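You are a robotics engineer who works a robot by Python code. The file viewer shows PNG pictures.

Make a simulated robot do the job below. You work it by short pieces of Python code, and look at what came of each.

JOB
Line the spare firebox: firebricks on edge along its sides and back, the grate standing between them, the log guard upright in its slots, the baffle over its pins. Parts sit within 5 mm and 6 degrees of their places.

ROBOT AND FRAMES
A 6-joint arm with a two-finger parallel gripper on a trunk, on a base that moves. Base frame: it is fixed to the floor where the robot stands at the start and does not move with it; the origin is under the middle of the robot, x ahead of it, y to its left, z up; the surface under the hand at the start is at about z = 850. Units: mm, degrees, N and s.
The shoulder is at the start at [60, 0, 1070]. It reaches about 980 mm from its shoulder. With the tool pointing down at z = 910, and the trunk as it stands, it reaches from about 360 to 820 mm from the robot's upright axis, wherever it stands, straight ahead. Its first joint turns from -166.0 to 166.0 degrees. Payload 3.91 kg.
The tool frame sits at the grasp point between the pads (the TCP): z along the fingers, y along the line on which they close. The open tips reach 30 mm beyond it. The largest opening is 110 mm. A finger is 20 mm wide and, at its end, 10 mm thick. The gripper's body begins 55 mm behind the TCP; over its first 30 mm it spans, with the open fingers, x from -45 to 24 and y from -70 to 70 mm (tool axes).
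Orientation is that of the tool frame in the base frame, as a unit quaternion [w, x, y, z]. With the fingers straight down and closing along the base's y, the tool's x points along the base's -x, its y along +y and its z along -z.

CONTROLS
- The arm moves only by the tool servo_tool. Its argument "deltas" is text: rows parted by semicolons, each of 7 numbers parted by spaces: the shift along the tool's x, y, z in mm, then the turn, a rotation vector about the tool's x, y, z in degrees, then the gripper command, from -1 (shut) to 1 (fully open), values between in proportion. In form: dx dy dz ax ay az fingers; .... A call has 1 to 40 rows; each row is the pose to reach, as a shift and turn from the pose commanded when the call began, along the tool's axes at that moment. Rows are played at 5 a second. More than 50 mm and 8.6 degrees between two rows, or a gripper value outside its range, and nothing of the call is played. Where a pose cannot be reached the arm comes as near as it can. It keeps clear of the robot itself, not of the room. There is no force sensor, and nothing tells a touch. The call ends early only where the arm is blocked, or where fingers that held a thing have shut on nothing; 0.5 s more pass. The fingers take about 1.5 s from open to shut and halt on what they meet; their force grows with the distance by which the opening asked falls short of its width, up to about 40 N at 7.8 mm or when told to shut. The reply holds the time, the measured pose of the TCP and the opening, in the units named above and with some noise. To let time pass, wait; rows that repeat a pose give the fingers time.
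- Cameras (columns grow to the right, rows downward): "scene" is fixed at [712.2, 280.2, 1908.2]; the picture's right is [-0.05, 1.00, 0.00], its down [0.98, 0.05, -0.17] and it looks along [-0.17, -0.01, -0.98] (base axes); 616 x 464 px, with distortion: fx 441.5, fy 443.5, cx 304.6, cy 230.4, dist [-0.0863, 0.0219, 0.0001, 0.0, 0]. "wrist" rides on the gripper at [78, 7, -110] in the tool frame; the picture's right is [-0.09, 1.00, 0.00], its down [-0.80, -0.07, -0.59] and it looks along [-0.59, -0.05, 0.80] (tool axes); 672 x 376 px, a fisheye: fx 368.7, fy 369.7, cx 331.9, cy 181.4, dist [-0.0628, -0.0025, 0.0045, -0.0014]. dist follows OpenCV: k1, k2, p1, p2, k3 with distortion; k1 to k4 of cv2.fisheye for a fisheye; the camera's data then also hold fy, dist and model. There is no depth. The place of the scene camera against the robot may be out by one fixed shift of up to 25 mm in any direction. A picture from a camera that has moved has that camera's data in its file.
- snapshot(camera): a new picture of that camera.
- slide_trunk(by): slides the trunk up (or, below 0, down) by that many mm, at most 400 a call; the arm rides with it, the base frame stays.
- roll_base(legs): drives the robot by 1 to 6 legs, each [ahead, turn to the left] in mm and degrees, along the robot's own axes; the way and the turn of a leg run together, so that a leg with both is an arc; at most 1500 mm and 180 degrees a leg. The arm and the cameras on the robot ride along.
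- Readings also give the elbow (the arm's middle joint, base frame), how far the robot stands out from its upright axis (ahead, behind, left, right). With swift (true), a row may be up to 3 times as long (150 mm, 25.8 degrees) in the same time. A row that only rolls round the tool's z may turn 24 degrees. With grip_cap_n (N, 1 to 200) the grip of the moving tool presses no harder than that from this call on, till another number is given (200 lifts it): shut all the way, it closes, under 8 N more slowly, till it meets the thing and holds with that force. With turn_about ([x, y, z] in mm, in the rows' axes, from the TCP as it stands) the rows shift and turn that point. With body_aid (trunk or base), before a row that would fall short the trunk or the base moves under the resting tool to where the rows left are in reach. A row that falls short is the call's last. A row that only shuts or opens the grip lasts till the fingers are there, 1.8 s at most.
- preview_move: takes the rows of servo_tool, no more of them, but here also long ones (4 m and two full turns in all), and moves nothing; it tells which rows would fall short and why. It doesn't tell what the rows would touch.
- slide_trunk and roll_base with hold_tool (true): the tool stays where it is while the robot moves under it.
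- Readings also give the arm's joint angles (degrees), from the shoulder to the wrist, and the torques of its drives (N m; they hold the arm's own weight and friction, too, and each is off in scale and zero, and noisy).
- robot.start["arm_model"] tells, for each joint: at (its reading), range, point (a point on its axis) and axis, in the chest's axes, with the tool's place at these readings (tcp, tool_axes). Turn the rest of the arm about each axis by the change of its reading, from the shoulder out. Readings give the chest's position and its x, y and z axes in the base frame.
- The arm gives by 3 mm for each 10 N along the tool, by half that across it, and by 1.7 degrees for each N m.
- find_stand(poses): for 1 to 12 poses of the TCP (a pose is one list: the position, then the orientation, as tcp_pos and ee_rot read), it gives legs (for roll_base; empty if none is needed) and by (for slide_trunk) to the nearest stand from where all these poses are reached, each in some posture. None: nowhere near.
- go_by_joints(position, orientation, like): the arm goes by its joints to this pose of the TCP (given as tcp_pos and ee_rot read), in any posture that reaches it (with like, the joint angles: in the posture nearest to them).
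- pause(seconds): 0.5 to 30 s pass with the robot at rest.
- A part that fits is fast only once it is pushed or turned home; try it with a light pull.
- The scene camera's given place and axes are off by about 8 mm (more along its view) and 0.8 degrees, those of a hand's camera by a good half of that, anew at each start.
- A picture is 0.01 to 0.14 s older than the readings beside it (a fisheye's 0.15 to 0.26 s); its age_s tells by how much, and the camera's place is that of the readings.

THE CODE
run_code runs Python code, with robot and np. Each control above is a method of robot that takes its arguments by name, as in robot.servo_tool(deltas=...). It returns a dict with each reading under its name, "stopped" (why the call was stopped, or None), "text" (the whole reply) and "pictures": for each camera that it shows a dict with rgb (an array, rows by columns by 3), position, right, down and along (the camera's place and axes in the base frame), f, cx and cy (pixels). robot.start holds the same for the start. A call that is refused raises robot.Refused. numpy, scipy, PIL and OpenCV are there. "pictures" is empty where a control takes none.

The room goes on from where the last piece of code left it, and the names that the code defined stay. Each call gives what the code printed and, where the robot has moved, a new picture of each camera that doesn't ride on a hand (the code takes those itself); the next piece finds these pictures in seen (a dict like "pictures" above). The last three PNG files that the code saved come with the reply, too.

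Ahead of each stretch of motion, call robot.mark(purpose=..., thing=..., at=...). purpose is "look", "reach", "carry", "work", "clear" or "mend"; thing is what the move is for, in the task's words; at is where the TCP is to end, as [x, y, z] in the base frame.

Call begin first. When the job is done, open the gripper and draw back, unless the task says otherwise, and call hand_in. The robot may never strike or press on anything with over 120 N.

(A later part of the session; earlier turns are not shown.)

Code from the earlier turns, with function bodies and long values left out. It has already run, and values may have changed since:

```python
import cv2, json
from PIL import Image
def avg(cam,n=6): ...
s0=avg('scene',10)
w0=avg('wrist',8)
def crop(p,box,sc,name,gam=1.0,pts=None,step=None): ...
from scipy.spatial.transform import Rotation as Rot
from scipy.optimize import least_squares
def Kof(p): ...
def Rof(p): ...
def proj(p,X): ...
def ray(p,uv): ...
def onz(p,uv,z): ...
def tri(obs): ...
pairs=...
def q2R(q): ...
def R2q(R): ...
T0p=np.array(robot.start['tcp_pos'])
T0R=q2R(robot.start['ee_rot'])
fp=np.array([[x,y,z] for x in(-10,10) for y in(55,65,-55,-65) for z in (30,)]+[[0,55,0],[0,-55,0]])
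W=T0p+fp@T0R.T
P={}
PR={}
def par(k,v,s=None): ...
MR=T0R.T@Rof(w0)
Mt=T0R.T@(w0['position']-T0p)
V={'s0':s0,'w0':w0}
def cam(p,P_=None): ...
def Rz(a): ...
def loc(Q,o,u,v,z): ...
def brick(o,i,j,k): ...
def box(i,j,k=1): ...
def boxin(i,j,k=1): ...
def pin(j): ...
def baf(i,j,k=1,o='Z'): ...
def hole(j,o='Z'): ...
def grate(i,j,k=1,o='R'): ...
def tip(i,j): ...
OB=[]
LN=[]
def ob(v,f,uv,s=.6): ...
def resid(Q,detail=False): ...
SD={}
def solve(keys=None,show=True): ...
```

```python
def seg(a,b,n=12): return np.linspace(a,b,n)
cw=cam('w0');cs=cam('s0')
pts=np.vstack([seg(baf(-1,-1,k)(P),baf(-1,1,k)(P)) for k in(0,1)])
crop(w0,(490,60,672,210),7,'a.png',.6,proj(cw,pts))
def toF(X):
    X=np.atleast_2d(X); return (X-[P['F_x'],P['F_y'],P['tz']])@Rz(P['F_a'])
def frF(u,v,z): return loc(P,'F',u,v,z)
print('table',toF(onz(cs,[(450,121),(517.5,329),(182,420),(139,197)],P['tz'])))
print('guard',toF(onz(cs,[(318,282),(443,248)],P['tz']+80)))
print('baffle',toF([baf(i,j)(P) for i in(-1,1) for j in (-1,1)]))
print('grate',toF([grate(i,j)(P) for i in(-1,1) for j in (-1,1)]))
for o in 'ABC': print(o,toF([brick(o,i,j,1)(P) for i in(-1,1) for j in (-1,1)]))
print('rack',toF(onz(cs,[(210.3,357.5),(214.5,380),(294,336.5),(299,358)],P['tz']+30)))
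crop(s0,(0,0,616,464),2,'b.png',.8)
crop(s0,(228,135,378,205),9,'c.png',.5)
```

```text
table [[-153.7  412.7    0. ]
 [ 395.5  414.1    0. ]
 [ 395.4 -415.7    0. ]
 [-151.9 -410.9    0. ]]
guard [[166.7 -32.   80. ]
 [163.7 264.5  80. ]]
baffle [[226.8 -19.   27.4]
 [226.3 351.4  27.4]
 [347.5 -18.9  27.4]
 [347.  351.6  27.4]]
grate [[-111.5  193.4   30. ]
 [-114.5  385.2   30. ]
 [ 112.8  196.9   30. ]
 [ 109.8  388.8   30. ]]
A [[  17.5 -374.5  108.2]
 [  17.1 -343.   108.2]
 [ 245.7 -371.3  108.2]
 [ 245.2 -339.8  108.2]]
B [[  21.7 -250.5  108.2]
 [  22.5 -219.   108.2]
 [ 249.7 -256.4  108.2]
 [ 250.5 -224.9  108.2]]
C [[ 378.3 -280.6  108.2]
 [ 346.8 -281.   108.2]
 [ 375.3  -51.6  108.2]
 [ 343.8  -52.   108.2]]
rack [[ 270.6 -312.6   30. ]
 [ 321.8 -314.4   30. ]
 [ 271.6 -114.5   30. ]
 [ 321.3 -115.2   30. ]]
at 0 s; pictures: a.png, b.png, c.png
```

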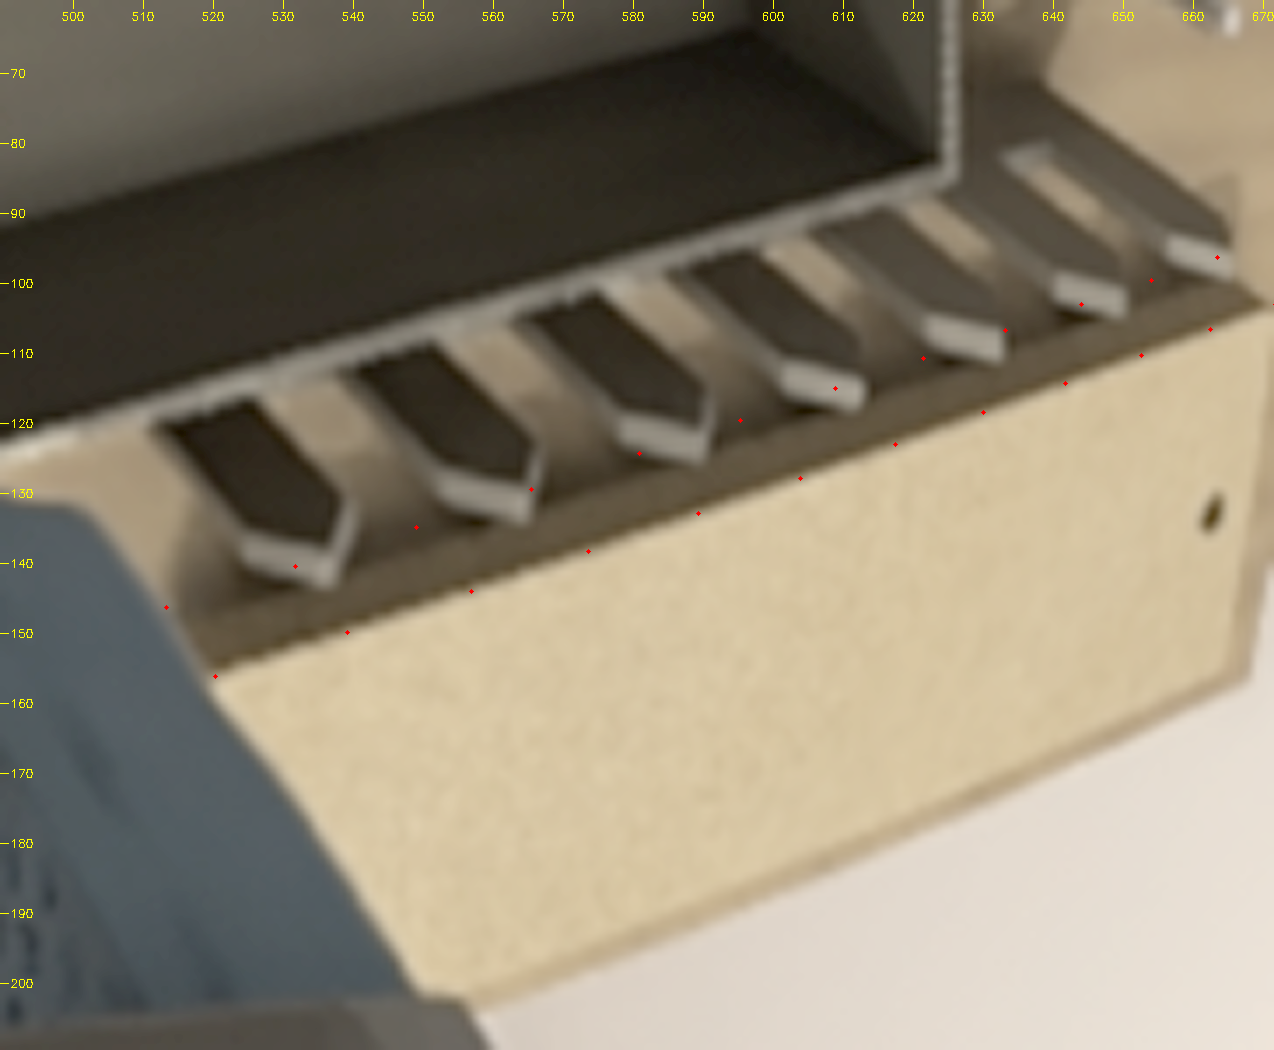

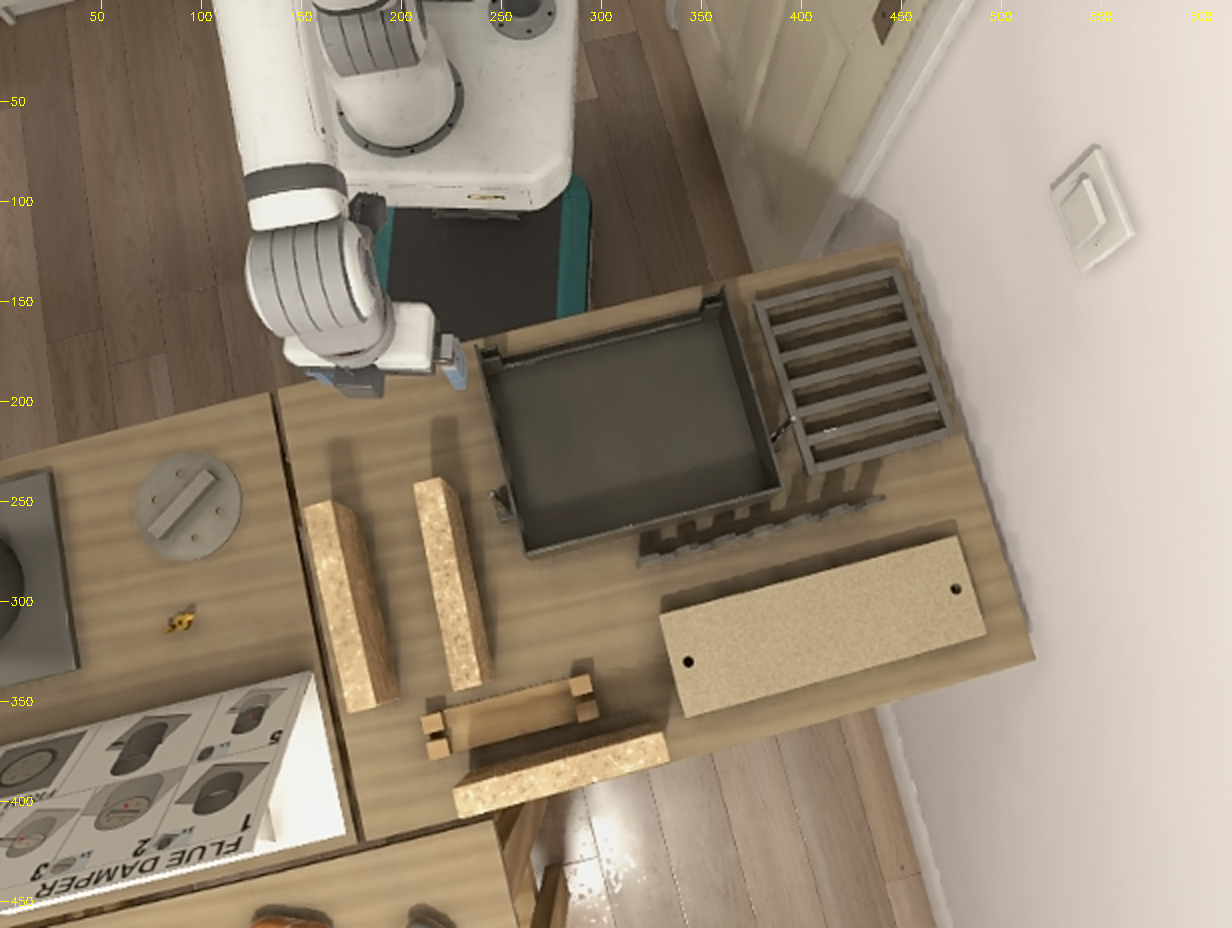

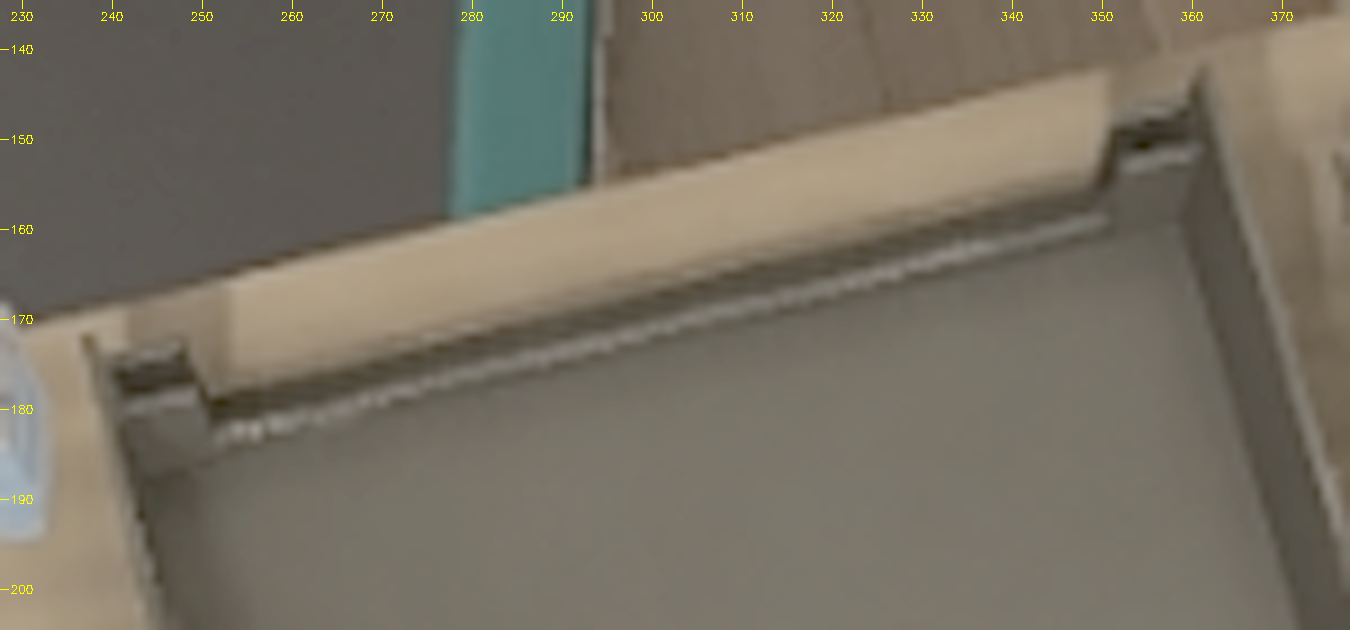

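```python
AM=robot.start['arm_model']
def fk(q,chest,CR=np.eye(3),pts=False):
    R=np.eye(3);t=np.zeros(3);out=[]
    for i in range(7):
        p=np.array(AM['point'][i]); out.append(chest+CR@(R@p+t))
        if i==2: continue
        ax=np.array(AM['axis'][i]);ax=ax/np.linalg.norm(ax)
        Ri=Rot.from_rotvec(ax*np.radians(q[i]-AM['at'][i])).as_matrix()
        t=R@(p-Ri@p)+t; R=R@Ri
    res=chest+CR@(R@np.array(AM['tcp'])+t), CR@R@np.array(AM['tool_axes']).T
    return (*res,out) if pts else res
def ik(p,R,q0,chest,CR=np.eye(3)):
    idx=[0,1,3,4,5,6];rg=np.array(AM['range'])[idx]
    def full(x): q=np.zeros(7);q[idx]=x;return q
    def f(x):
        a,b=fk(full(x),chest,CR); return np.r_[a-p,300*Rot.from_matrix(b@R.T).as_rotvec()]
    s=least_squares(f,np.clip(np.array(q0)[idx],rg[:,0]+.1,rg[:,1]-.1),bounds=(rg[:,0],rg[:,1]))
    return full(s.x),np.linalg.norm(s.fun)
D0=np.diag([-1.,1,-1])
def down(yaw): return Rz(yaw)@D0
for z in(800,850,900): print(z,onz(cs,[(200,48),(200,103),(265,104),(286,88),(295,100),(293,155)],z)[:,:2].ravel())
print(onz(cs,[(295,100),(293,155),(188,140)],300))
q0=robot.start['joint angles']
tests={'A':(frF(131,-357,110),17),'Aup':(frF(131,-357,240),17),'C':(frF(361,-166,110),107),'Cup':(frF(361,-166,200),107),'sideR':(frF(5,-131,115),16),'sideL':(frF(5,131,115),16),'grate':(frF(0,291,45),107),'grate_in':(frF(-10,0,50),16),'guard':(frF(165,116,80),106),'slot':(frF(-115,0,85),106),'baf':(frF(287,166,50),106)}
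for ah,tu,dz in((110,16,0),(120,20,60)):
    th=np.radians(tu);ch=np.array([ah*np.sin(th)/th,ah*(1-np.cos(th))/th,1070+dz]);print(ah,tu,dz,toF(ch))
    for k,(p,y) in tests.items(): print(' ',k,*[np.round(a,1) for a in ik(p,down(y),q0,ch,Rz(tu))])
print(robot.find_stand(poses=[list(map(float,list(p)+R2q(down(y)))) for p,y in tests.values()])['text'])
```

```text
800 [ -5.1 -25.8 163.2 -11.1 161.  167.7 111.4 223.1 146.4 249.3 304.6 249.9]
850 [ 26.5 -12.  187.2   2.  185.1 172.9 137.8 225.8 171.2 250.8 322.3 251.4]
900 [ 58.    1.8 211.3  15.2 209.3 178.1 164.1 228.6 196.  252.4 340.1 252.9]
[[-101.6  233.7  300. ]
 [ 127.1  234.6  300. ]
 [  78.8 -177.   300. ]]
110 16 0 [[-433.8 -175.5  217.8]]
  A [ 19.5  31.4   0.  101.7  -0.   46.9 -20.5] 0.0
  Aup [ 19.5  22.4   0.   93.6  -0.   64.  -20.5] 0.0
  C [ -1.   61.1   0.   44.5   0.   74.4 -90. ] 0.0
  Cup [ -1.   59.4   0.   34.    0.   86.6 -90. ] 0.0
  sideR [ -7.  14.   0. 130.   0.  36.   7.] 0.0
  sideL [-39.2  25.4   0.  111.2   0.   43.4  39.2] 0.0
  grate [-51.5  44.    0.   89.8   0.   46.1 -39.5] 0.0
  grate_in [-26.   24.5   0.  128.1   0.   27.4  26. ] 0.0
  guard [-28.7  42.8   0.   85.6   0.   51.5 -61.3] 0.0
  slot [-34.4  10.9   0.  142.4   0.   26.7 -55.6] 0.0
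  baf [-27.6  66.7   0.   42.6   0.   70.7 -62.4] 0.0
120 20 60 [[-423.7 -172.8  277.8]]
  A [ 24.6  36.2   0.  104.7  -0.   39.1 -21.6] 0.0
  Aup [ 24.6  25.1   0.   99.6  -0.   55.3 -21.6] 0.0
  C [  3.5  62.2   0.   51.8   0.   66.  -90.5] 0.0
  Cup [  3.5  57.4   0.   47.2   0.   75.4 -90.5] 0.0
  sideR [ -2.1  20.9   0.  133.7   0.   25.4   6.1] 0.0
  sideL [-35.3  30.4   0.  115.2   0.   34.4  39.3] 0.0
  grate [-47.9  48.6   0.   92.6   0.   38.9 -39.1] 0.0
  grate_in [-21.7  32.2   0.  130.4   0.   17.5  25.7] 0.0
  guard [-24.5  46.6   0.   89.4   0.   43.9 -61.5] 0.0
  slot [-30.4  20.4   0.  145.6   0.   14.  -55.6] 0.0
  baf [-23.4  68.3   0.   48.9   0.   62.8 -62.6] 0.0
legs: [[0.0, 33.7], [270.4, 0.0], [0.0, -48.7]]
by: -200.0
at 0 s; pictures: scene
```

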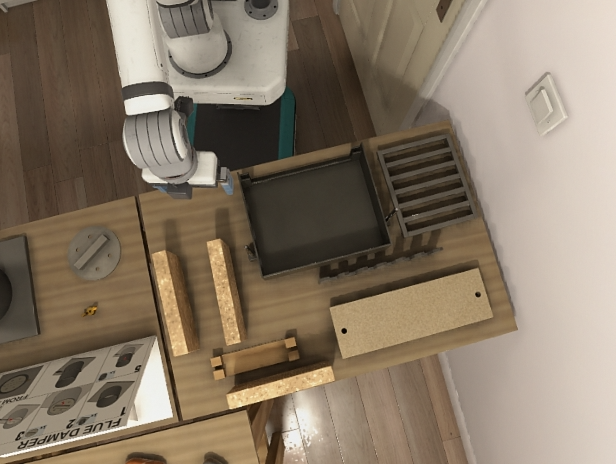

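```python
robot.mark(purpose='reach',thing='firebricks',at=[566,199,1176])
r=robot.roll_base(legs=[[100,12]]); print(r['text'])
def look(name,n=5,scene=True):
    rs=[robot.snapshot(camera='wrist') for _ in range(n)]
    ps=[x['pictures']['wrist'] for x in rs]
    p=dict(ps[-1]); p['rgb']=np.mean([q['rgb'].astype(float) for q in ps[1:]],0).round().astype(np.uint8)
    for k in('position','right','down','along'): p[k]=np.mean([q[k] for q in ps],0)
    p['tcp']=np.mean([x['tcp_pos'] for x in rs],0); p['R']=Rot.from_matrix([q2R(x['ee_rot']) for x in rs]).mean().as_matrix()
    p['gap']=np.mean([x['finger_gap'] for x in rs]); p['tq']=np.mean([x['joint torques'] for x in rs],0); p['r']={k:v for k,v in rs[-1].items() if k!='pictures'}
    V['w'+name]=p
    if scene: V['s'+name]=avg('scene',n)
    print(name,'tcp',p['tcp'],'F',toF(p['tcp'])[0],'rot',Rot.from_matrix(p['R']@D0.T).as_euler('xyz',degrees=True).round(2).tolist(),'gap',round(p['gap'],1),'tq',p['tq'],'t',rs[-1]['time'])
    return rs
rs=look('1')
for x in rs: print(x['tcp_pos'],x['ee_rot'],x['pictures']['wrist']['position'],x['joint torques'])
crop(V['w1'],(0,0,672,376),2,'a.png',.7)
crop(V['w1'],(330,20,630,220),4,'b.png',.6)
```

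```text
time: 1.7
tcp_pos: [566.5, 193.5, 1175.7]
ee_rot: [0.0, -0.107, 0.994, 0.0]
finger_gap: 109.7
joint angles: [-11.4, 6.2, 0.0, 102.4, 0.0, 71.4, 11.5]
joint torques: [-0.37, -12.58, -1.3, -8.34, -0.06, -0.06, 0.19]
elbow: [236.0, 47.6, 1462.3]
trunk travel left (down, up): [-495.0, 115.0]
robot x, y, heading: [104.5, 3.7, 12.3]
stands out: [540.0, 260.0, 267.0, 263.0]
chest position: [100.9, 3.2, 1071.1]
chest axes: [[0.9776, 0.2106, 0.0003], [-0.2106, 0.9776, 0.0], [-0.0003, 0.0, 1.0]]
Traceback (most recent call last):
  File "code9", line 15, in <module>
    rs=look('1')
  File "code9", line 9, in look
    p['tcp']=np.mean([x['tcp_pos'] for x in rs],0); p['R']=Rot.from_matrix([q2R(x['ee_rot']) for x in rs]).mean().as_matrix()
                      ~^^^^^^^^^^^
KeyError: 'tcp_pos'
at 2 s; pictures: scene
```

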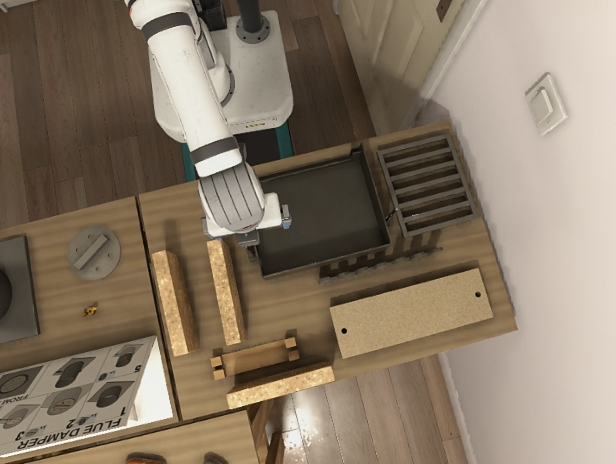

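```python
x=robot.snapshot(camera='wrist'); print(x.keys(),x['text'])
LAST=r
def look(name,n=5,scene=True):
    ps=[robot.snapshot(camera='wrist')['pictures']['wrist'] for _ in range(n)]
    p=dict(ps[-1]); p['rgb']=np.mean([q['rgb'].astype(float) for q in ps[1:]],0).round().astype(np.uint8)
    for k in('position','right','down','along'): p[k]=np.mean([q[k] for q in ps],0)
    p['R']=Rof(p)@MR.T; p['tcp']=p['position']-p['R']@Mt; p['gap']=LAST['finger_gap']
    V['w'+name]=p
    if scene: V['s'+name]=avg('scene',n)
    print(name,'tcp',p['tcp'],'F',toF(p['tcp'])[0],'rot',Rot.from_matrix(p['R']@D0.T).as_euler('xyz',degrees=True).round(2).tolist())
    return ps
ps=look('1')
for q in ps: print(q['position'],q['along'].tolist(),q['age_s'],q['rgb'][100,100])
R1=q2R(r['ee_rot']);print(R1.T@(V['w1']['position']-r['tcp_pos']),R1.T@Rof(V['w1'])*100)
crop(V['w1'],(0,0,672,376),2,'a.png',.7)
crop(V['w1'],(330,20,630,220),4,'b.png',.6)
```

```text
dict_keys(['stopped', 'text', 'taken', 'pictures']) taken
1 tcp [ 566.   192.5 1177.1] F [  54.9 -133.2  325. ] rot [-0.04, 0.04, 12.22]
[ 488.   182.7 1287. ] [0.5892, 0.0747, -0.8044] 0.19 [133 109  77]
[ 488.   182.7 1287. ] [0.5892, 0.0747, -0.8044] 0.19 [139 115  81]
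[ 488.   182.7 1287. ] [0.5892, 0.0747, -0.8044] 0.19 [132 108  77]
[ 488.   182.7 1287. ] [0.5892, 0.0747, -0.8044] 0.19 [129 106  75]
[ 488.   182.7 1287. ] [0.5892, 0.0747, -0.8044] 0.19 [141 117  83]
[  79.     6.2 -111.3] [[ -8.9 -80.1 -59.2]
 [ 99.6  -7.2  -5.2]
 [ -0.1 -59.4  80.4]]
at 2 s; pictures: a.png, b.png
```

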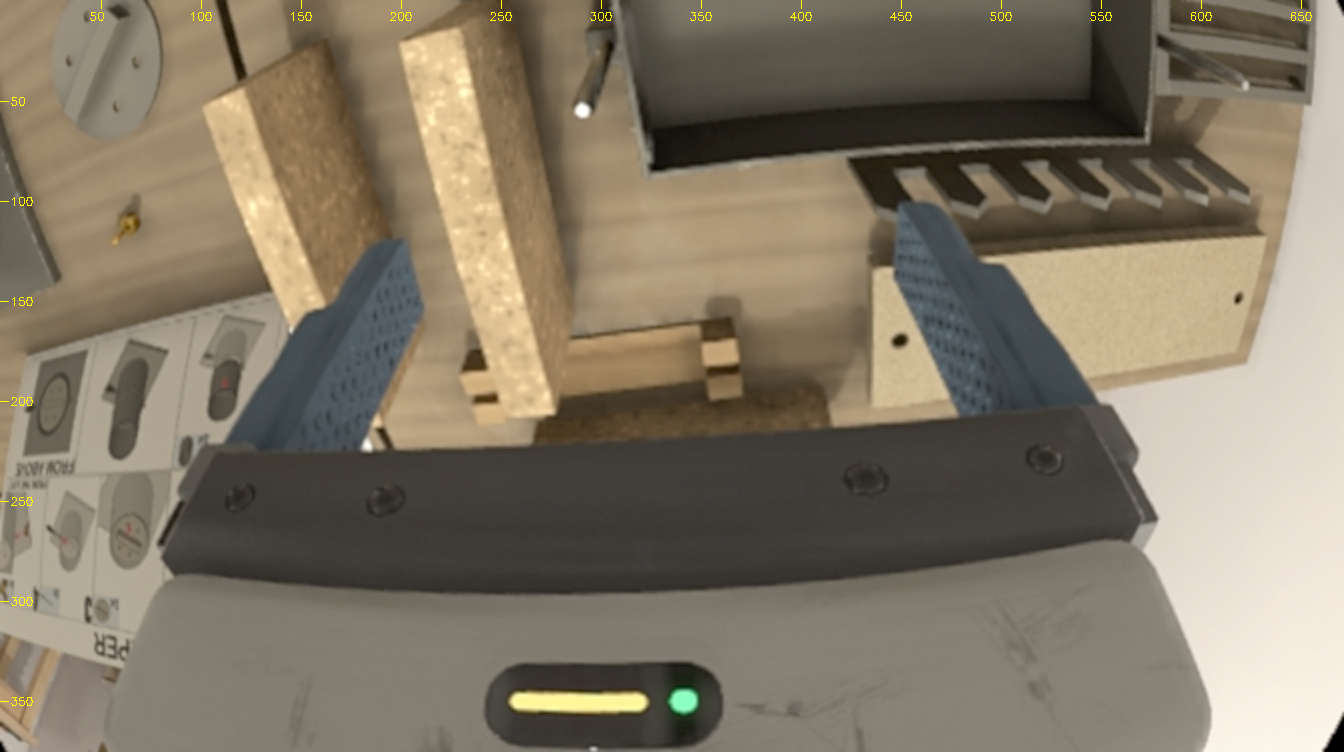

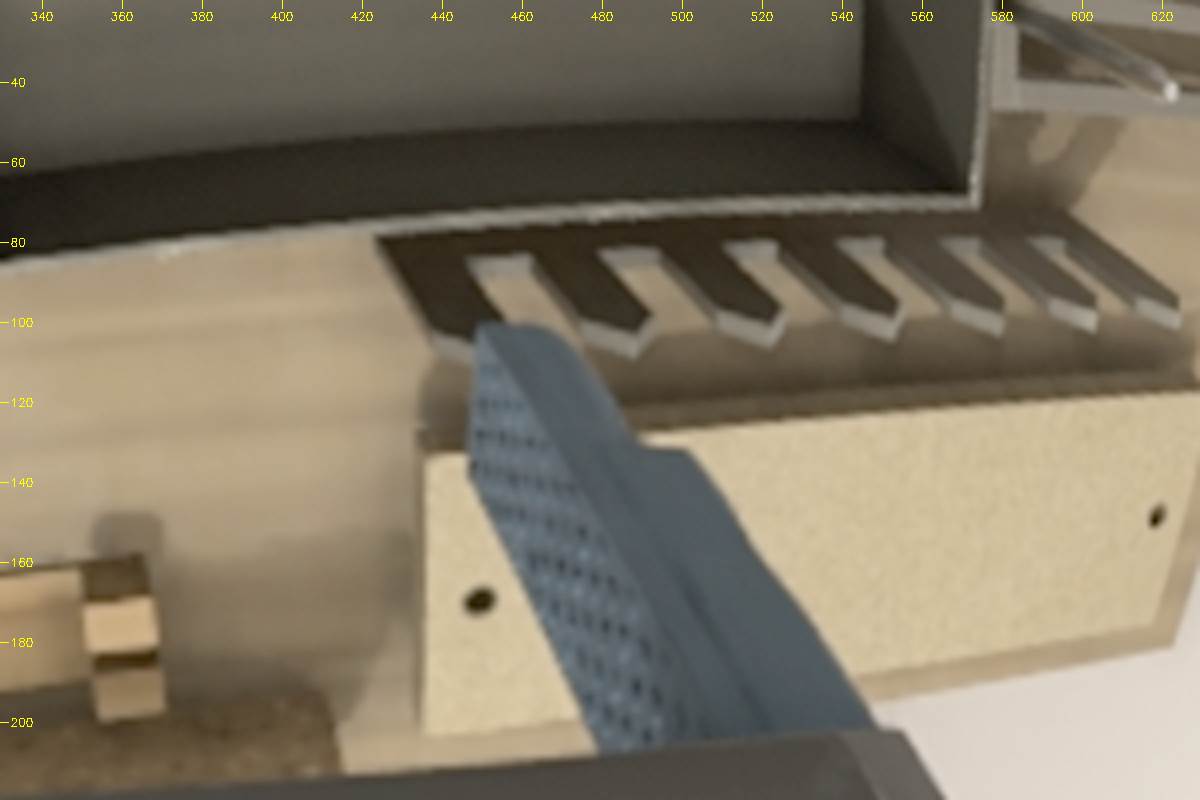

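```python
from scipy.ndimage import map_coordinates, gaussian_filter1d
Mt=np.array([78.2,6.8,-110.2]); V['tool']['position']=Mt
def addview(v,s=.5,e=.06):
    for a in 'xyz': par(v+'_d'+a,0,s); par(v+'_e'+a,0,e)
def wmask(v):
    p=V[v]
    if 'mask' not in p:
        im=p['rgb'].astype(float); m=((im[...,2]>im[...,0]*1.08+1)).astype(np.uint8)
        m=cv2.morphologyEx(m,cv2.MORPH_OPEN,np.ones((3,3),np.uint8))
        if p['model']=='fisheye': cv2.fillPoly(m,[np.array([[95,220],[560,199],[612,376],[48,376]])],1)
        p['mask']=cv2.dilate(m,np.ones((9,9),np.uint8))
    return p['mask']
DBG={}
def camrays(v,uv):
    q=dict(V[v],right=np.array([1.,0,0]),down=np.array([0,1.,0]),along=np.array([0,0,1.])); return ray(q,uv)
def edge(v,f,g,tag,rng=(.08,.92),w=2.5,s=.35,pol=0,ridge=0,n=24,add=True):
    c=cam(v); a,b=f(P),g(P); ts=np.linspace(*rng,n); X=a+ts[:,None]*(b-a)
    uv=proj(c,X); tn=proj(c,X+1e-3*(b-a))-uv; tn/=np.linalg.norm(tn,axis=1)[:,None]; nn=np.c_[-tn[:,1],tn[:,0]]
    im=V[v]['rgb'].astype(float).mean(2); H,Wd=im.shape; m=wmask(v); o=np.arange(-w-2,w+2.01,.1); T=[];O=[]
    if callable(pol):
        d=proj(c,pol(P))[0]-uv[n//2]; pol=np.sign(d@nn[n//2])
    for i in range(n):
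        x,y=uv[i]
        if not(3<x<Wd-4 and 3<y<H-4) or m[int(y),int(x)]: continue
        pr=np.mean([map_coordinates(im,(uv[i]+o[:,None]*nn[i]+k*tn[i]).T[::-1],order=1,mode='nearest') for k in(-1,0,1)],0)
        gr=-ridge*gaussian_filter1d(pr,8,order=2)*100 if ridge else gaussian_filter1d(pr,6,order=1)*10
        if not ridge: gr=gr*pol if pol else abs(gr)
        j=np.argmax(gr[20:-20])
        if j in(0,len(gr)-41) or gr[20+j]<1.5: continue
        T.append(i);O.append(o[20+j])
    if len(T)<5: print('no edge',v,tag); return
    T=np.array(T);O=np.array(O);best=None
    for i in range(len(T)):
        for j in range(i+2,len(T)):
            e=abs(O[i]+(O[j]-O[i])*(T-T[i])/(T[j]-T[i])-O); sc=np.minimum(e,.5).sum()
            if best is None or sc<best[0]: best=(sc,e<.45)
    k=best[1]
    if k.sum()<5: print('weak',v,tag); return
    T=T[k];O=O[k];co=np.polyfit(T,O,1); ii=[T[len(T)//6],T[-1-len(T)//6]]
    pts=np.array([uv[i]+np.polyval(co,i)*nn[i] for i in ii])
    DBG.setdefault(v,{})[tag]=uv[T]+O[:,None]*nn[T]
    if add:
        drop(v,tag,False); LN.append((v,f,g,camrays(v,pts),s,tag))
    return pts
def drop(v,tag,d=True):
    LN[:]=[l for l in LN if not(l[0]==v and l[5]==tag)]
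    if d: DBG.get(v,{}).pop(tag,None)
def dbg(v,box,sc,name,gam=.7): crop(V[v],box,sc,name,gam,np.vstack(list(DBG[v].values())))
def top4(v,fn,tag,sides='nfrl',bright=True,**k):
    E={'n':((-1,-1),(-1,1)),'f':((1,-1),(1,1)),'r':((-1,-1),(1,-1)),'l':((-1,1),(1,1))}
    for sd in sides:
        a,b=E[sd]; kk=dict(k)
        if 'rng' not in kk and np.linalg.norm(fn(*a)(P)-fn(*b)(P))<50: kk['rng']=(.2,.8)
        edge(v,fn(*a),fn(*b),tag+sd,pol=fn(0,0) if bright else 0,**kk)
def btop(o): return lambda i,j:brick(o,i,j,1)
def boxmid(i,j): return lambda Q:loc(Q,'F',i*(Q['F_D']/2-Q['F_t']/2),j*(Q['F_W']/2-Q['F_t']/2),Q['F_H'])
addview('w0');addview('w1')
for f,a in[(pin(-1),(290.8,54.5)),(pin(1),(622.2,42.0)),(hole(-1),(449.5,169.6)),(hole(1),(618.8,148.4)),(baf(-1,-1),(435.5,132.7)),(baf(1,-1),(435.3,203)),(box(1,1),(574.5,71.5)),(brick('B',-1,-1,1),(199.5,20.5)),(brick('B',1,1,1),(277.5,207)),(brick('A',-1,-1,1),(101,53))]: ob('w1',f,a,.8)
OB[:]=[o for o in OB if not(o[0]=='s0' and o[2][0]==381.5)]
solve(show=False)
def remeasure():
    for o in 'ABC': top4('s0',btop(o),o,s=.25)
    top4('s0',baf,'Z',s=.25)
    top4('w0',btop('A'),'A','nrl');top4('w0',btop('B'),'B','nrl');top4('w1',btop('A'),'A','nrl');top4('w1',btop('B'),'B')
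    top4('w0',baf,'Z','nf');top4('w1',baf,'Z')
    for v in('s0','w0','w1'): top4(v,boxmid,'F','frl',bright=False,ridge=1)
remeasure();solve()
dbg('s0',(130,110,530,430),3,'a.png');dbg('w1',(0,0,672,240),2,'b.png');dbg('w0',(0,0,672,240),2,'c.png')
```

```text
cost 17.7 187
  big s0 [390.3 244.2] [ 1.2 -0.1]
cost 39.8 275
  big s0 [390.3 244.2] [ 1.4 -0.1]
  line s0 Fr [1.2 1.5]
s_tx -6.4±4.3; s_rx 0.2±0.3; w_tx 2.7±0.5; w_rx -0.1±0.2; s_ty 1.5±3.9; s_ry 0.8±0.2; w_ty 3.7±0.6; w_ry 0.2±0.2; s_tz 9.3±4.4; s_rz 0.8±0.2; w_tz 0.6±0.6; w_rz -0.5±0.1; tz 853.0±2.7; A_x 699.0±1.7; A_y 0.6±1.3; A_a 17.1±0.2; A_L 226.2±1.5; B_x 670.0±1.5; B_y 115.0±0.8; B_a 14.8±0.2; B_L 226.4±1.4; C_x 864.8±2.7; C_y 246.6±1.4; C_a 107.1±0.3; C_L 226.8±1.6; bT 31.0±0.3; bH 110.7±2.0; F_x 473.9±1.2; F_y 304.1±1.3; F_a 16.4±0.2; F_D 250.6±2.0; F_W 302.8±2.0; F_H 80.5±2.2; F_t 2.4±0.7; F_f 4.6±1.9; pin_u 61.8±0.9; pin_v 164.2±1.1; pin_H 154.0±2.2; Z_x 701.4±2.2; Z_y 542.9±2.9; Z_a 16.3±0.2; Z_D 119.9±0.9; Z_W 369.8±2.6; Z_H 29.1±2.4; Z_hu -0.0±0.7; R_x 390.8±3.7; R_y 582.8±4.3; R_a 17.1±0.3; R_D 223.9±3.0; R_W 191.6±2.7; R_H 30.0±10.0; fw 9.2±0.2; fz 30.1±0.5
at 2 s; pictures: a.png, b.png, c.png
```

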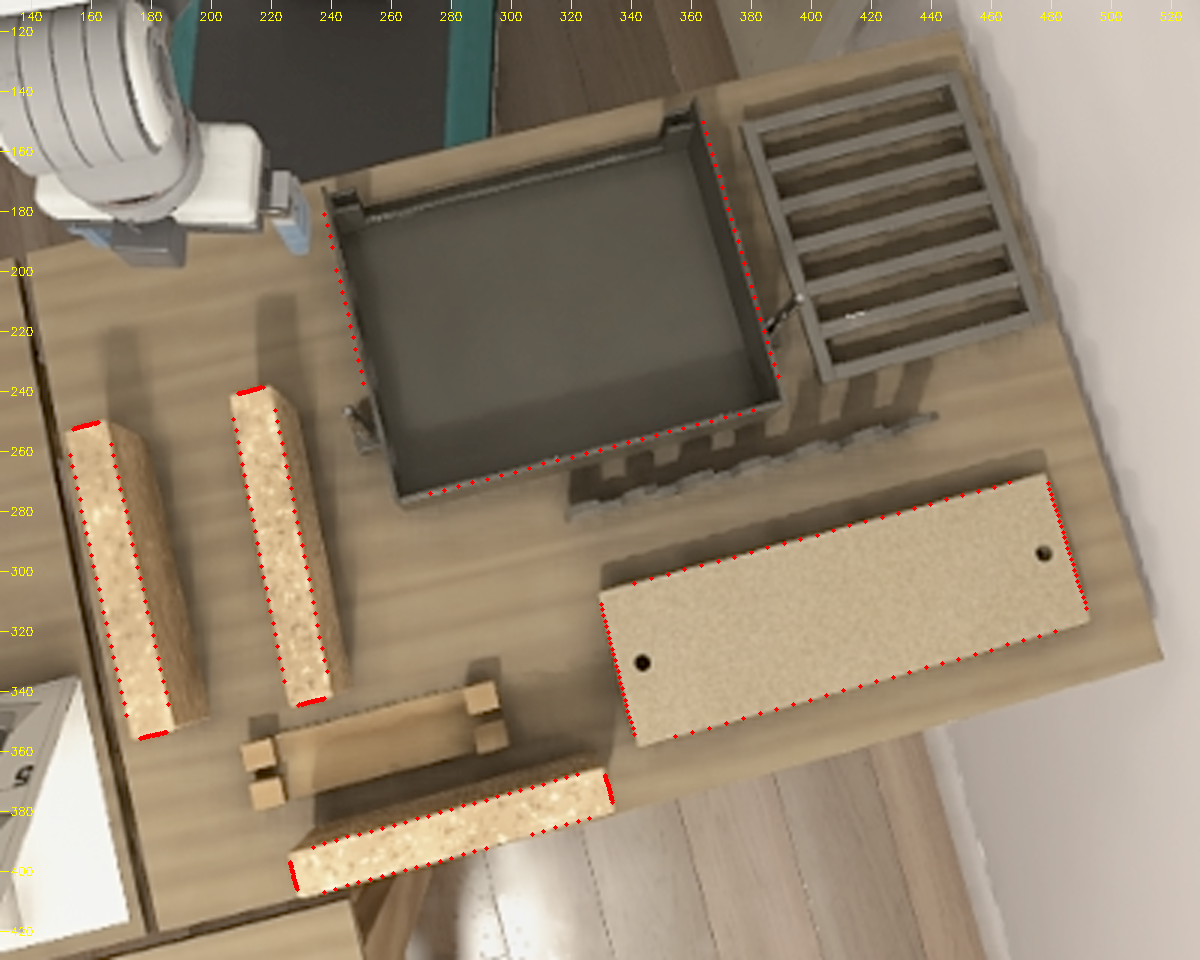

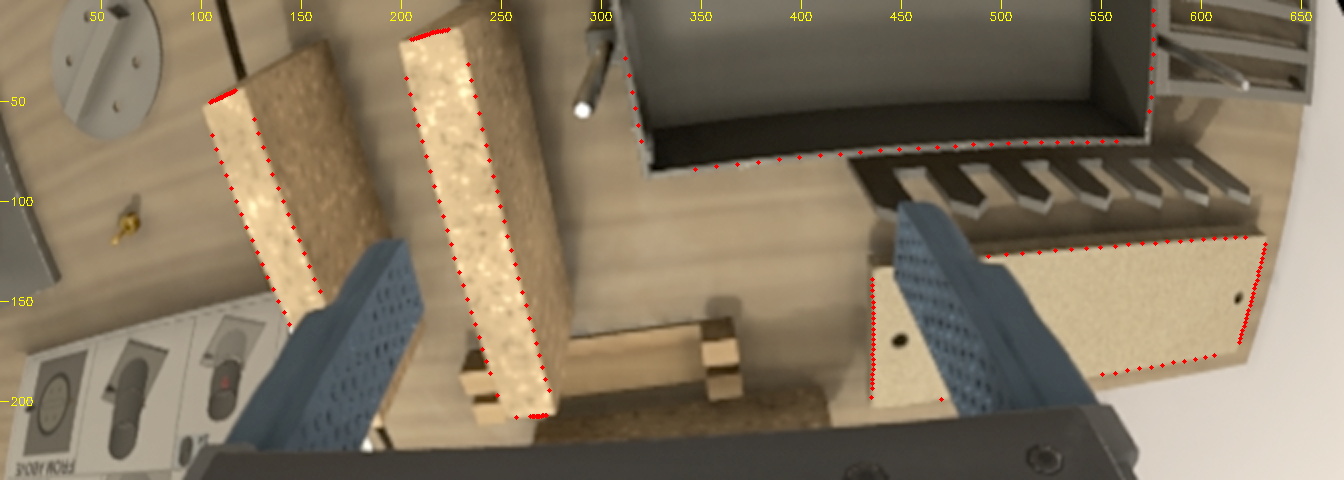

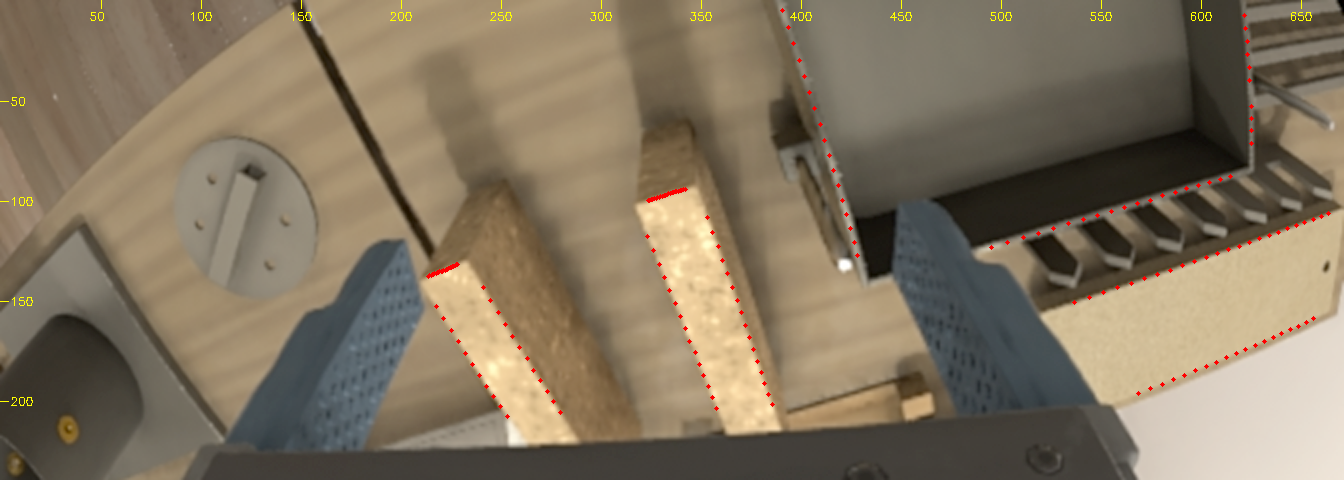

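```python
drop('s0','Fr');drop('s0','Fl')
for v in('w0','w1'):
    edge(v,boxin(1,-1,0),boxin(1,1,0),'floorb',w=4);edge(v,boxin(-1,1,0),boxin(1,1,0),'floorl',w=4,rng=(.5,.98))
    edge(v,boxin(1,-1,1),boxin(1,1,1),'inb',pol=box(2,0),s=.5)
    edge(v,brick('B',-1,1,0),brick('B',1,1,0),'Bbot',s=1)
edge('s0',boxin(-1,1,0),boxin(1,1,0),'floorl',rng=(.15,.9),s=.3)
edge('s0',box(-1,1),box(1,1),'outl',pol=box(0,2),s=.5,add=False)
solve()
cs=cam('s0')
for nm,uv,zs in[('sill',[(252,182.8),(350,159.2)],(10,20)),('cheekbot',[(244,187.5),(251,185.5),(351,161.5),(358.5,160)],(4,)),('in',[(241,179.8),(250,178),(352,152.7),(360,151)],(50,60)),('out',[(240,174.8),(248,173),(351,148),(359,146)],(50,60))]:
    for z in zs: print(nm,z,toF(onz(cs,uv,P['tz']+z))[:,:2].ravel())
def ortho(v,z,ur,vr,sc,name=None,gam=.6):
    c=cam(v);us=np.arange(ur[0],ur[1],1/sc);vs=np.arange(vr[0],vr[1],1/sc);U,W_=np.meshgrid(us,vs,indexing='ij')
    X=np.c_[U.ravel(),W_.ravel(),np.full(U.size,z)]@Rz(P['F_a']).T+[P['F_x'],P['F_y'],P['tz']]
    m=proj(c,X).astype(np.float32).reshape(*U.shape,2); im=cv2.remap(V[v]['rgb'],m[...,0],m[...,1],cv2.INTER_CUBIC)
    if name:
        o=(255*(im/255.)**gam).astype(np.uint8); st=20 if sc<6 else 10
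        for u in range((ur[0]//st+1)*st,ur[1],st): Y=int((u-ur[0])*sc);cv2.line(o,(0,Y),(8,Y),(255,255,0));cv2.putText(o,str(u),(10,Y+4),0,.38,(255,255,0))
        for u in range((vr[0]//st+1)*st,vr[1],st): Y=int((u-vr[0])*sc);cv2.line(o,(Y,0),(Y,8),(255,255,0));cv2.putText(o,str(u),(Y-12,20),0,.38,(255,255,0))
        Image.fromarray(o).save(name)
    return us,vs,im
us,vs,im=ortho('s0',4,(-160,150),(-190,190),3,'a.png')
g=im.astype(float).mean(2)
for a,b in((-100,100),(-140,-130),(130,142)): print(a,b,[(round(u),round(x)) for u,x in zip(us[45:190:3],g[45:190:3][:,(vs>a)&(vs<b)].mean(1))])
```

```text
cost 31.5 289
  big s0 [390.3 244.2] [ 1.6 -0. ]
s_tx -6.5±4.2; s_rx 0.2±0.3; w_tx 3.1±0.5; w_rx -0.1±0.1; s_ty 4.5±3.5; s_ry 0.6±0.2; w_ty 3.5±0.5; w_ry 0.1±0.2; s_tz 8.8±4.3; s_rz 0.8±0.2; w_tz 0.6±0.6; w_rz -0.5±0.1; tz 854.0±2.7; A_x 699.3±1.7; A_y -0.1±1.2; A_a 17.1±0.2; A_L 226.4±1.5; B_x 670.3±1.5; B_y 114.5±0.7; B_a 14.7±0.2; B_L 226.6±1.4; C_x 865.0±2.6; C_y 246.1±1.3; C_a 107.1±0.3; C_L 226.8±1.6; bT 31.1±0.3; bH 109.6±1.6; F_x 474.3±1.2; F_y 303.5±1.2; F_a 16.4±0.2; F_D 250.7±2.0; F_W 302.8±1.9; F_H 79.6±1.6; F_t 3.2±0.5; F_f 5.7±1.7; pin_u 61.7±0.9; pin_v 163.9±1.1; pin_H 153.0±1.9; Z_x 701.6±2.1; Z_y 541.6±2.8; Z_a 16.3±0.2; Z_D 119.7±0.9; Z_W 368.8±2.6; Z_H 28.2±1.9; Z_hu -0.0±0.7; R_x 391.7±3.6; R_y 581.0±4.2; R_a 17.2±0.3; R_D 223.4±3.0; R_W 190.9±2.7; R_H 30.0±10.0; fw 9.2±0.2; fz 30.1±0.5
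sill 10 [-113.7 -125.  -112.8  126.7]
sill 20 [-110.5 -124.6 -109.7  124.7]
cheekbot 4 [-108.7 -147.3 -109.4 -129.2 -108.2  128.7 -107.4  148.2]
in 50 [-114.9 -147.2 -113.8 -125.4 -115.   127.8 -114.4  147.9]
in 60 [-111.6 -146.6 -110.6 -125.  -111.7  125.8 -111.1  145.6]
out 50 [-127.5 -146.8 -127.1 -127.2 -127.1  128.7 -127.3  149. ]
out 60 [-124.1 -146.2 -123.7 -126.8 -123.7  126.6 -123.9  146.7]
-100 100 [(-145, 96), (-144, 95), (-143, 94), (-142, 93), (-141, 92), (-140, 91), (-139, 90), (-138, 89), (-137, 88), (-136, 86), (-135, 85), (-134, 81), (-133, 76), (-132, 69), (-131, 62), (-130, 59), (-129, 58), (-128, 54), (-127, 47), (-126, 37), (-125, 28), (-124, 25), (-123, 24), (-122, 24), (-121, 25), (-120, 26), (-119, 30), (-118, 38), (-117, 49), (-116, 58), (-115, 60), (-114, 54), (-113, 44), (-112, 36), (-111, 33), (-110, 34), (-109, 37), (-108, 40), (-107, 41), (-106, 42), (-105, 43), (-104, 43), (-103, 44), (-102, 44), (-101, 45), (-100, 45), (-99, 46), (-98, 47), (-97, 48)]
-140 -130 [(-145, 50), (-144, 53), (-143, 55), (-142, 48), (-141, 36), (-140, 24), (-139, 18), (-138, 17), (-137, 17), (-136, 15), (-135, 13), (-134, 12), (-133, 14), (-132, 22), (-131, 34), (-130, 47), (-129, 56), (-128, 57), (-127, 50), (-126, 41), (-125, 36), (-124, 35), (-123, 36), (-122, 37), (-121, 36), (-120, 36), (-119, 35), (-118, 35), (-117, 34), (-116, 33), (-115, 32), (-114, 31), (-113, 30), (-112, 30), (-111, 29), (-110, 27), (-109, 25), (-108, 24), (-107, 25), (-106, 26), (-105, 26), (-104, 26), (-103, 26), (-102, 27), (-101, 27), (-100, 28), (-99, 28), (-98, 29), (-97, 30)]
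130 142 [(-145, 79), (-144, 77), (-143, 74), (-142, 69), (-141, 62), (-140, 55), (-139, 49), (-138, 45), (-137, 41), (-136, 36), (-135, 33), (-134, 30), (-133, 28), (-132, 27), (-131, 28), (-130, 29), (-129, 31), (-128, 30), (-127, 28), (-126, 25), (-125, 25), (-124, 27), (-123, 28), (-122, 30), (-121, 30), (-120, 30), (-119, 30), (-118, 29), (-117, 29), (-116, 29), (-115, 30), (-114, 30), (-113, 29), (-112, 29), (-111, 29), (-110, 30), (-109, 32), (-108, 34), (-107, 35), (-106, 36), (-105, 36), (-104, 37), (-103, 37), (-102, 37), (-101, 38), (-100, 38), (-99, 38), (-98, 39), (-97, 40)]
at 2 s; pictures: a.png
```

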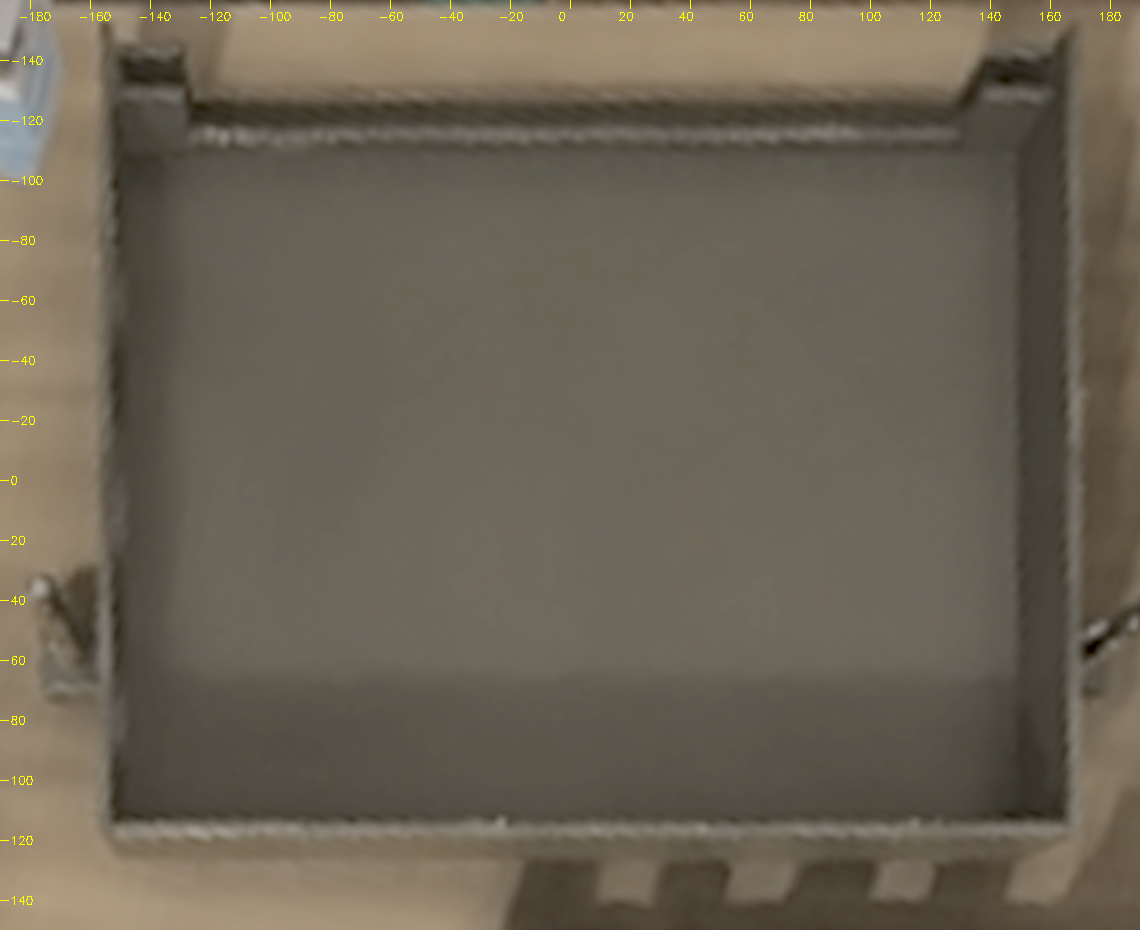

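```python
from scipy.spatial.transform import Slerp
CMD=[np.array([566.2,192.9,1176.5]),down(12.23),110.]
CH=np.array([101.5,3.3,1070.5]);CHR=Rz(12.2)
def plan(wps,v=36,w=6.5,rad=40,acc=3,vend=None):
    # wps: (pos,R or None,gap or None); rounded corners, eased ends
    ps=[CMD[0]];Rs=[CMD[1]];gs=[CMD[2]]
    for p,R,g in wps: ps.append(np.array(p,float));Rs.append(Rs[-1] if R is None else R);gs.append(gs[-1] if g is None else g)
    L=[max(np.linalg.norm(ps[i+1]-ps[i]),np.degrees(Rot.from_matrix(Rs[i].T@Rs[i+1]).magnitude())*v/w,1e-3) for i in range(len(wps))]
    S=np.r_[0,np.cumsum(L)];sl=Slerp(S,Rot.from_matrix(Rs));ps=np.array(ps)
    lin=lambda s:np.array([np.interp(s,S,ps[:,k]) for k in range(3)])
    rads=rad if isinstance(rad,(list,tuple)) else [rad]*len(wps)
    def pos(s):
        for i in range(1,len(S)-1):
            r_=min(rads[i-1],L[i-1]/2,L[i]/2)
            if abs(s-S[i])<r_:
                t=(s-S[i]+r_)/(2*r_); return (1-t)**2*lin(S[i]-r_)+2*t*(1-t)*ps[i]+t*t*lin(S[i]+r_)
        return lin(s)
    for n in range(1,200):
        st=np.array([min(1,(i+1)/acc,(n-i-.3)/(acc+.7)) for i in range(n)])
        if st.sum()*v>=S[-1]: break
    ss=np.minimum(np.cumsum(st)/st.sum()*S[-1],S[-1])
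    return [(pos(s),sl(s).as_matrix(),np.interp(s,S,gs)) for s in ss]
def rowtxt(rows):
    return '; '.join(' '.join(f'{x:.3f}' for x in [*(CMD[1].T@(p-CMD[0])),*np.degrees(Rot.from_matrix(CMD[1].T@R).as_rotvec()),np.clip(g/55-1,-1,1)]) for p,R,g in rows)
def play(rows,**k):
    global LAST
    for i in range(0,len(rows),40):
        rr=rows[i:i+40]; r=robot.servo_tool(deltas=rowtxt(rr),**k); LAST=r; CMD[:]=[rr[-1][0].copy(),rr[-1][1].copy(),rr[-1][2]]
        e=(np.array(r['tcp_pos'])-CMD[0])@Rz(P['F_a']); er=np.degrees(Rot.from_matrix(q2R(r['ee_rot'])@CMD[1].T).as_rotvec())@Rz(P['F_a'])
        print('t',r['time'],'n',len(rr),'F',toF(r['tcp_pos'])[0],'err',e,er.round(2).tolist(),'gap',r['finger_gap'],'q',r['joint angles'],'tq',r['joint torques'],'trunk',r['trunk travel left (down, up)'][1])
        if r['stopped']: print(r['text']); raise RuntimeError(r['stopped'])
    return r
def move(wps,kw={},**k): return play(plan(wps,**k),**kw)
def grip(g,**k): return play([(CMD[0],CMD[1],g)],**k)
def mark(pu,th,at): robot.mark(purpose=pu,thing=th,at=[round(float(x),1) for x in at])
gB=loc(P,'B',0,0,P['bH']+2)
mark('reach','firebrick',gB)
move([(gB+[0,0,110],down(P['B_a']),66),(gB+[0,0,50],None,None)])
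look('2');addview('w2')
crop(V['w2'],(0,0,672,376),2,'a.png',.8,proj(cam('w2'),np.vstack([seg(brick(o,-1,j,k)(P),brick(o,1,j,k)(P)) for o in 'AB' for j in(-1,1) for k in (0,1)]+[pin(-1)(P),box(1,-1)(P)])))
```

```text
t 3.9 n 9 F [ 136.5 -237.1  160.2] err [ 1.7 -0.5 -1.4] [-0.02, -0.11, -0.15] gap 65.4 q [1.2, 25.1, 0.0, 102.6, 0.0, 52.1, -3.6] tq [-0.55, -18.64, -1.29, -7.12, -0.07, -0.06, 0.21] trunk 115.0
2 tcp [ 671.7  114.1 1014.9] F [ 136.1 -237.4  160.9] rot [-0.07, -0.15, 14.46]
at 4 s; pictures: scene, a.png
```

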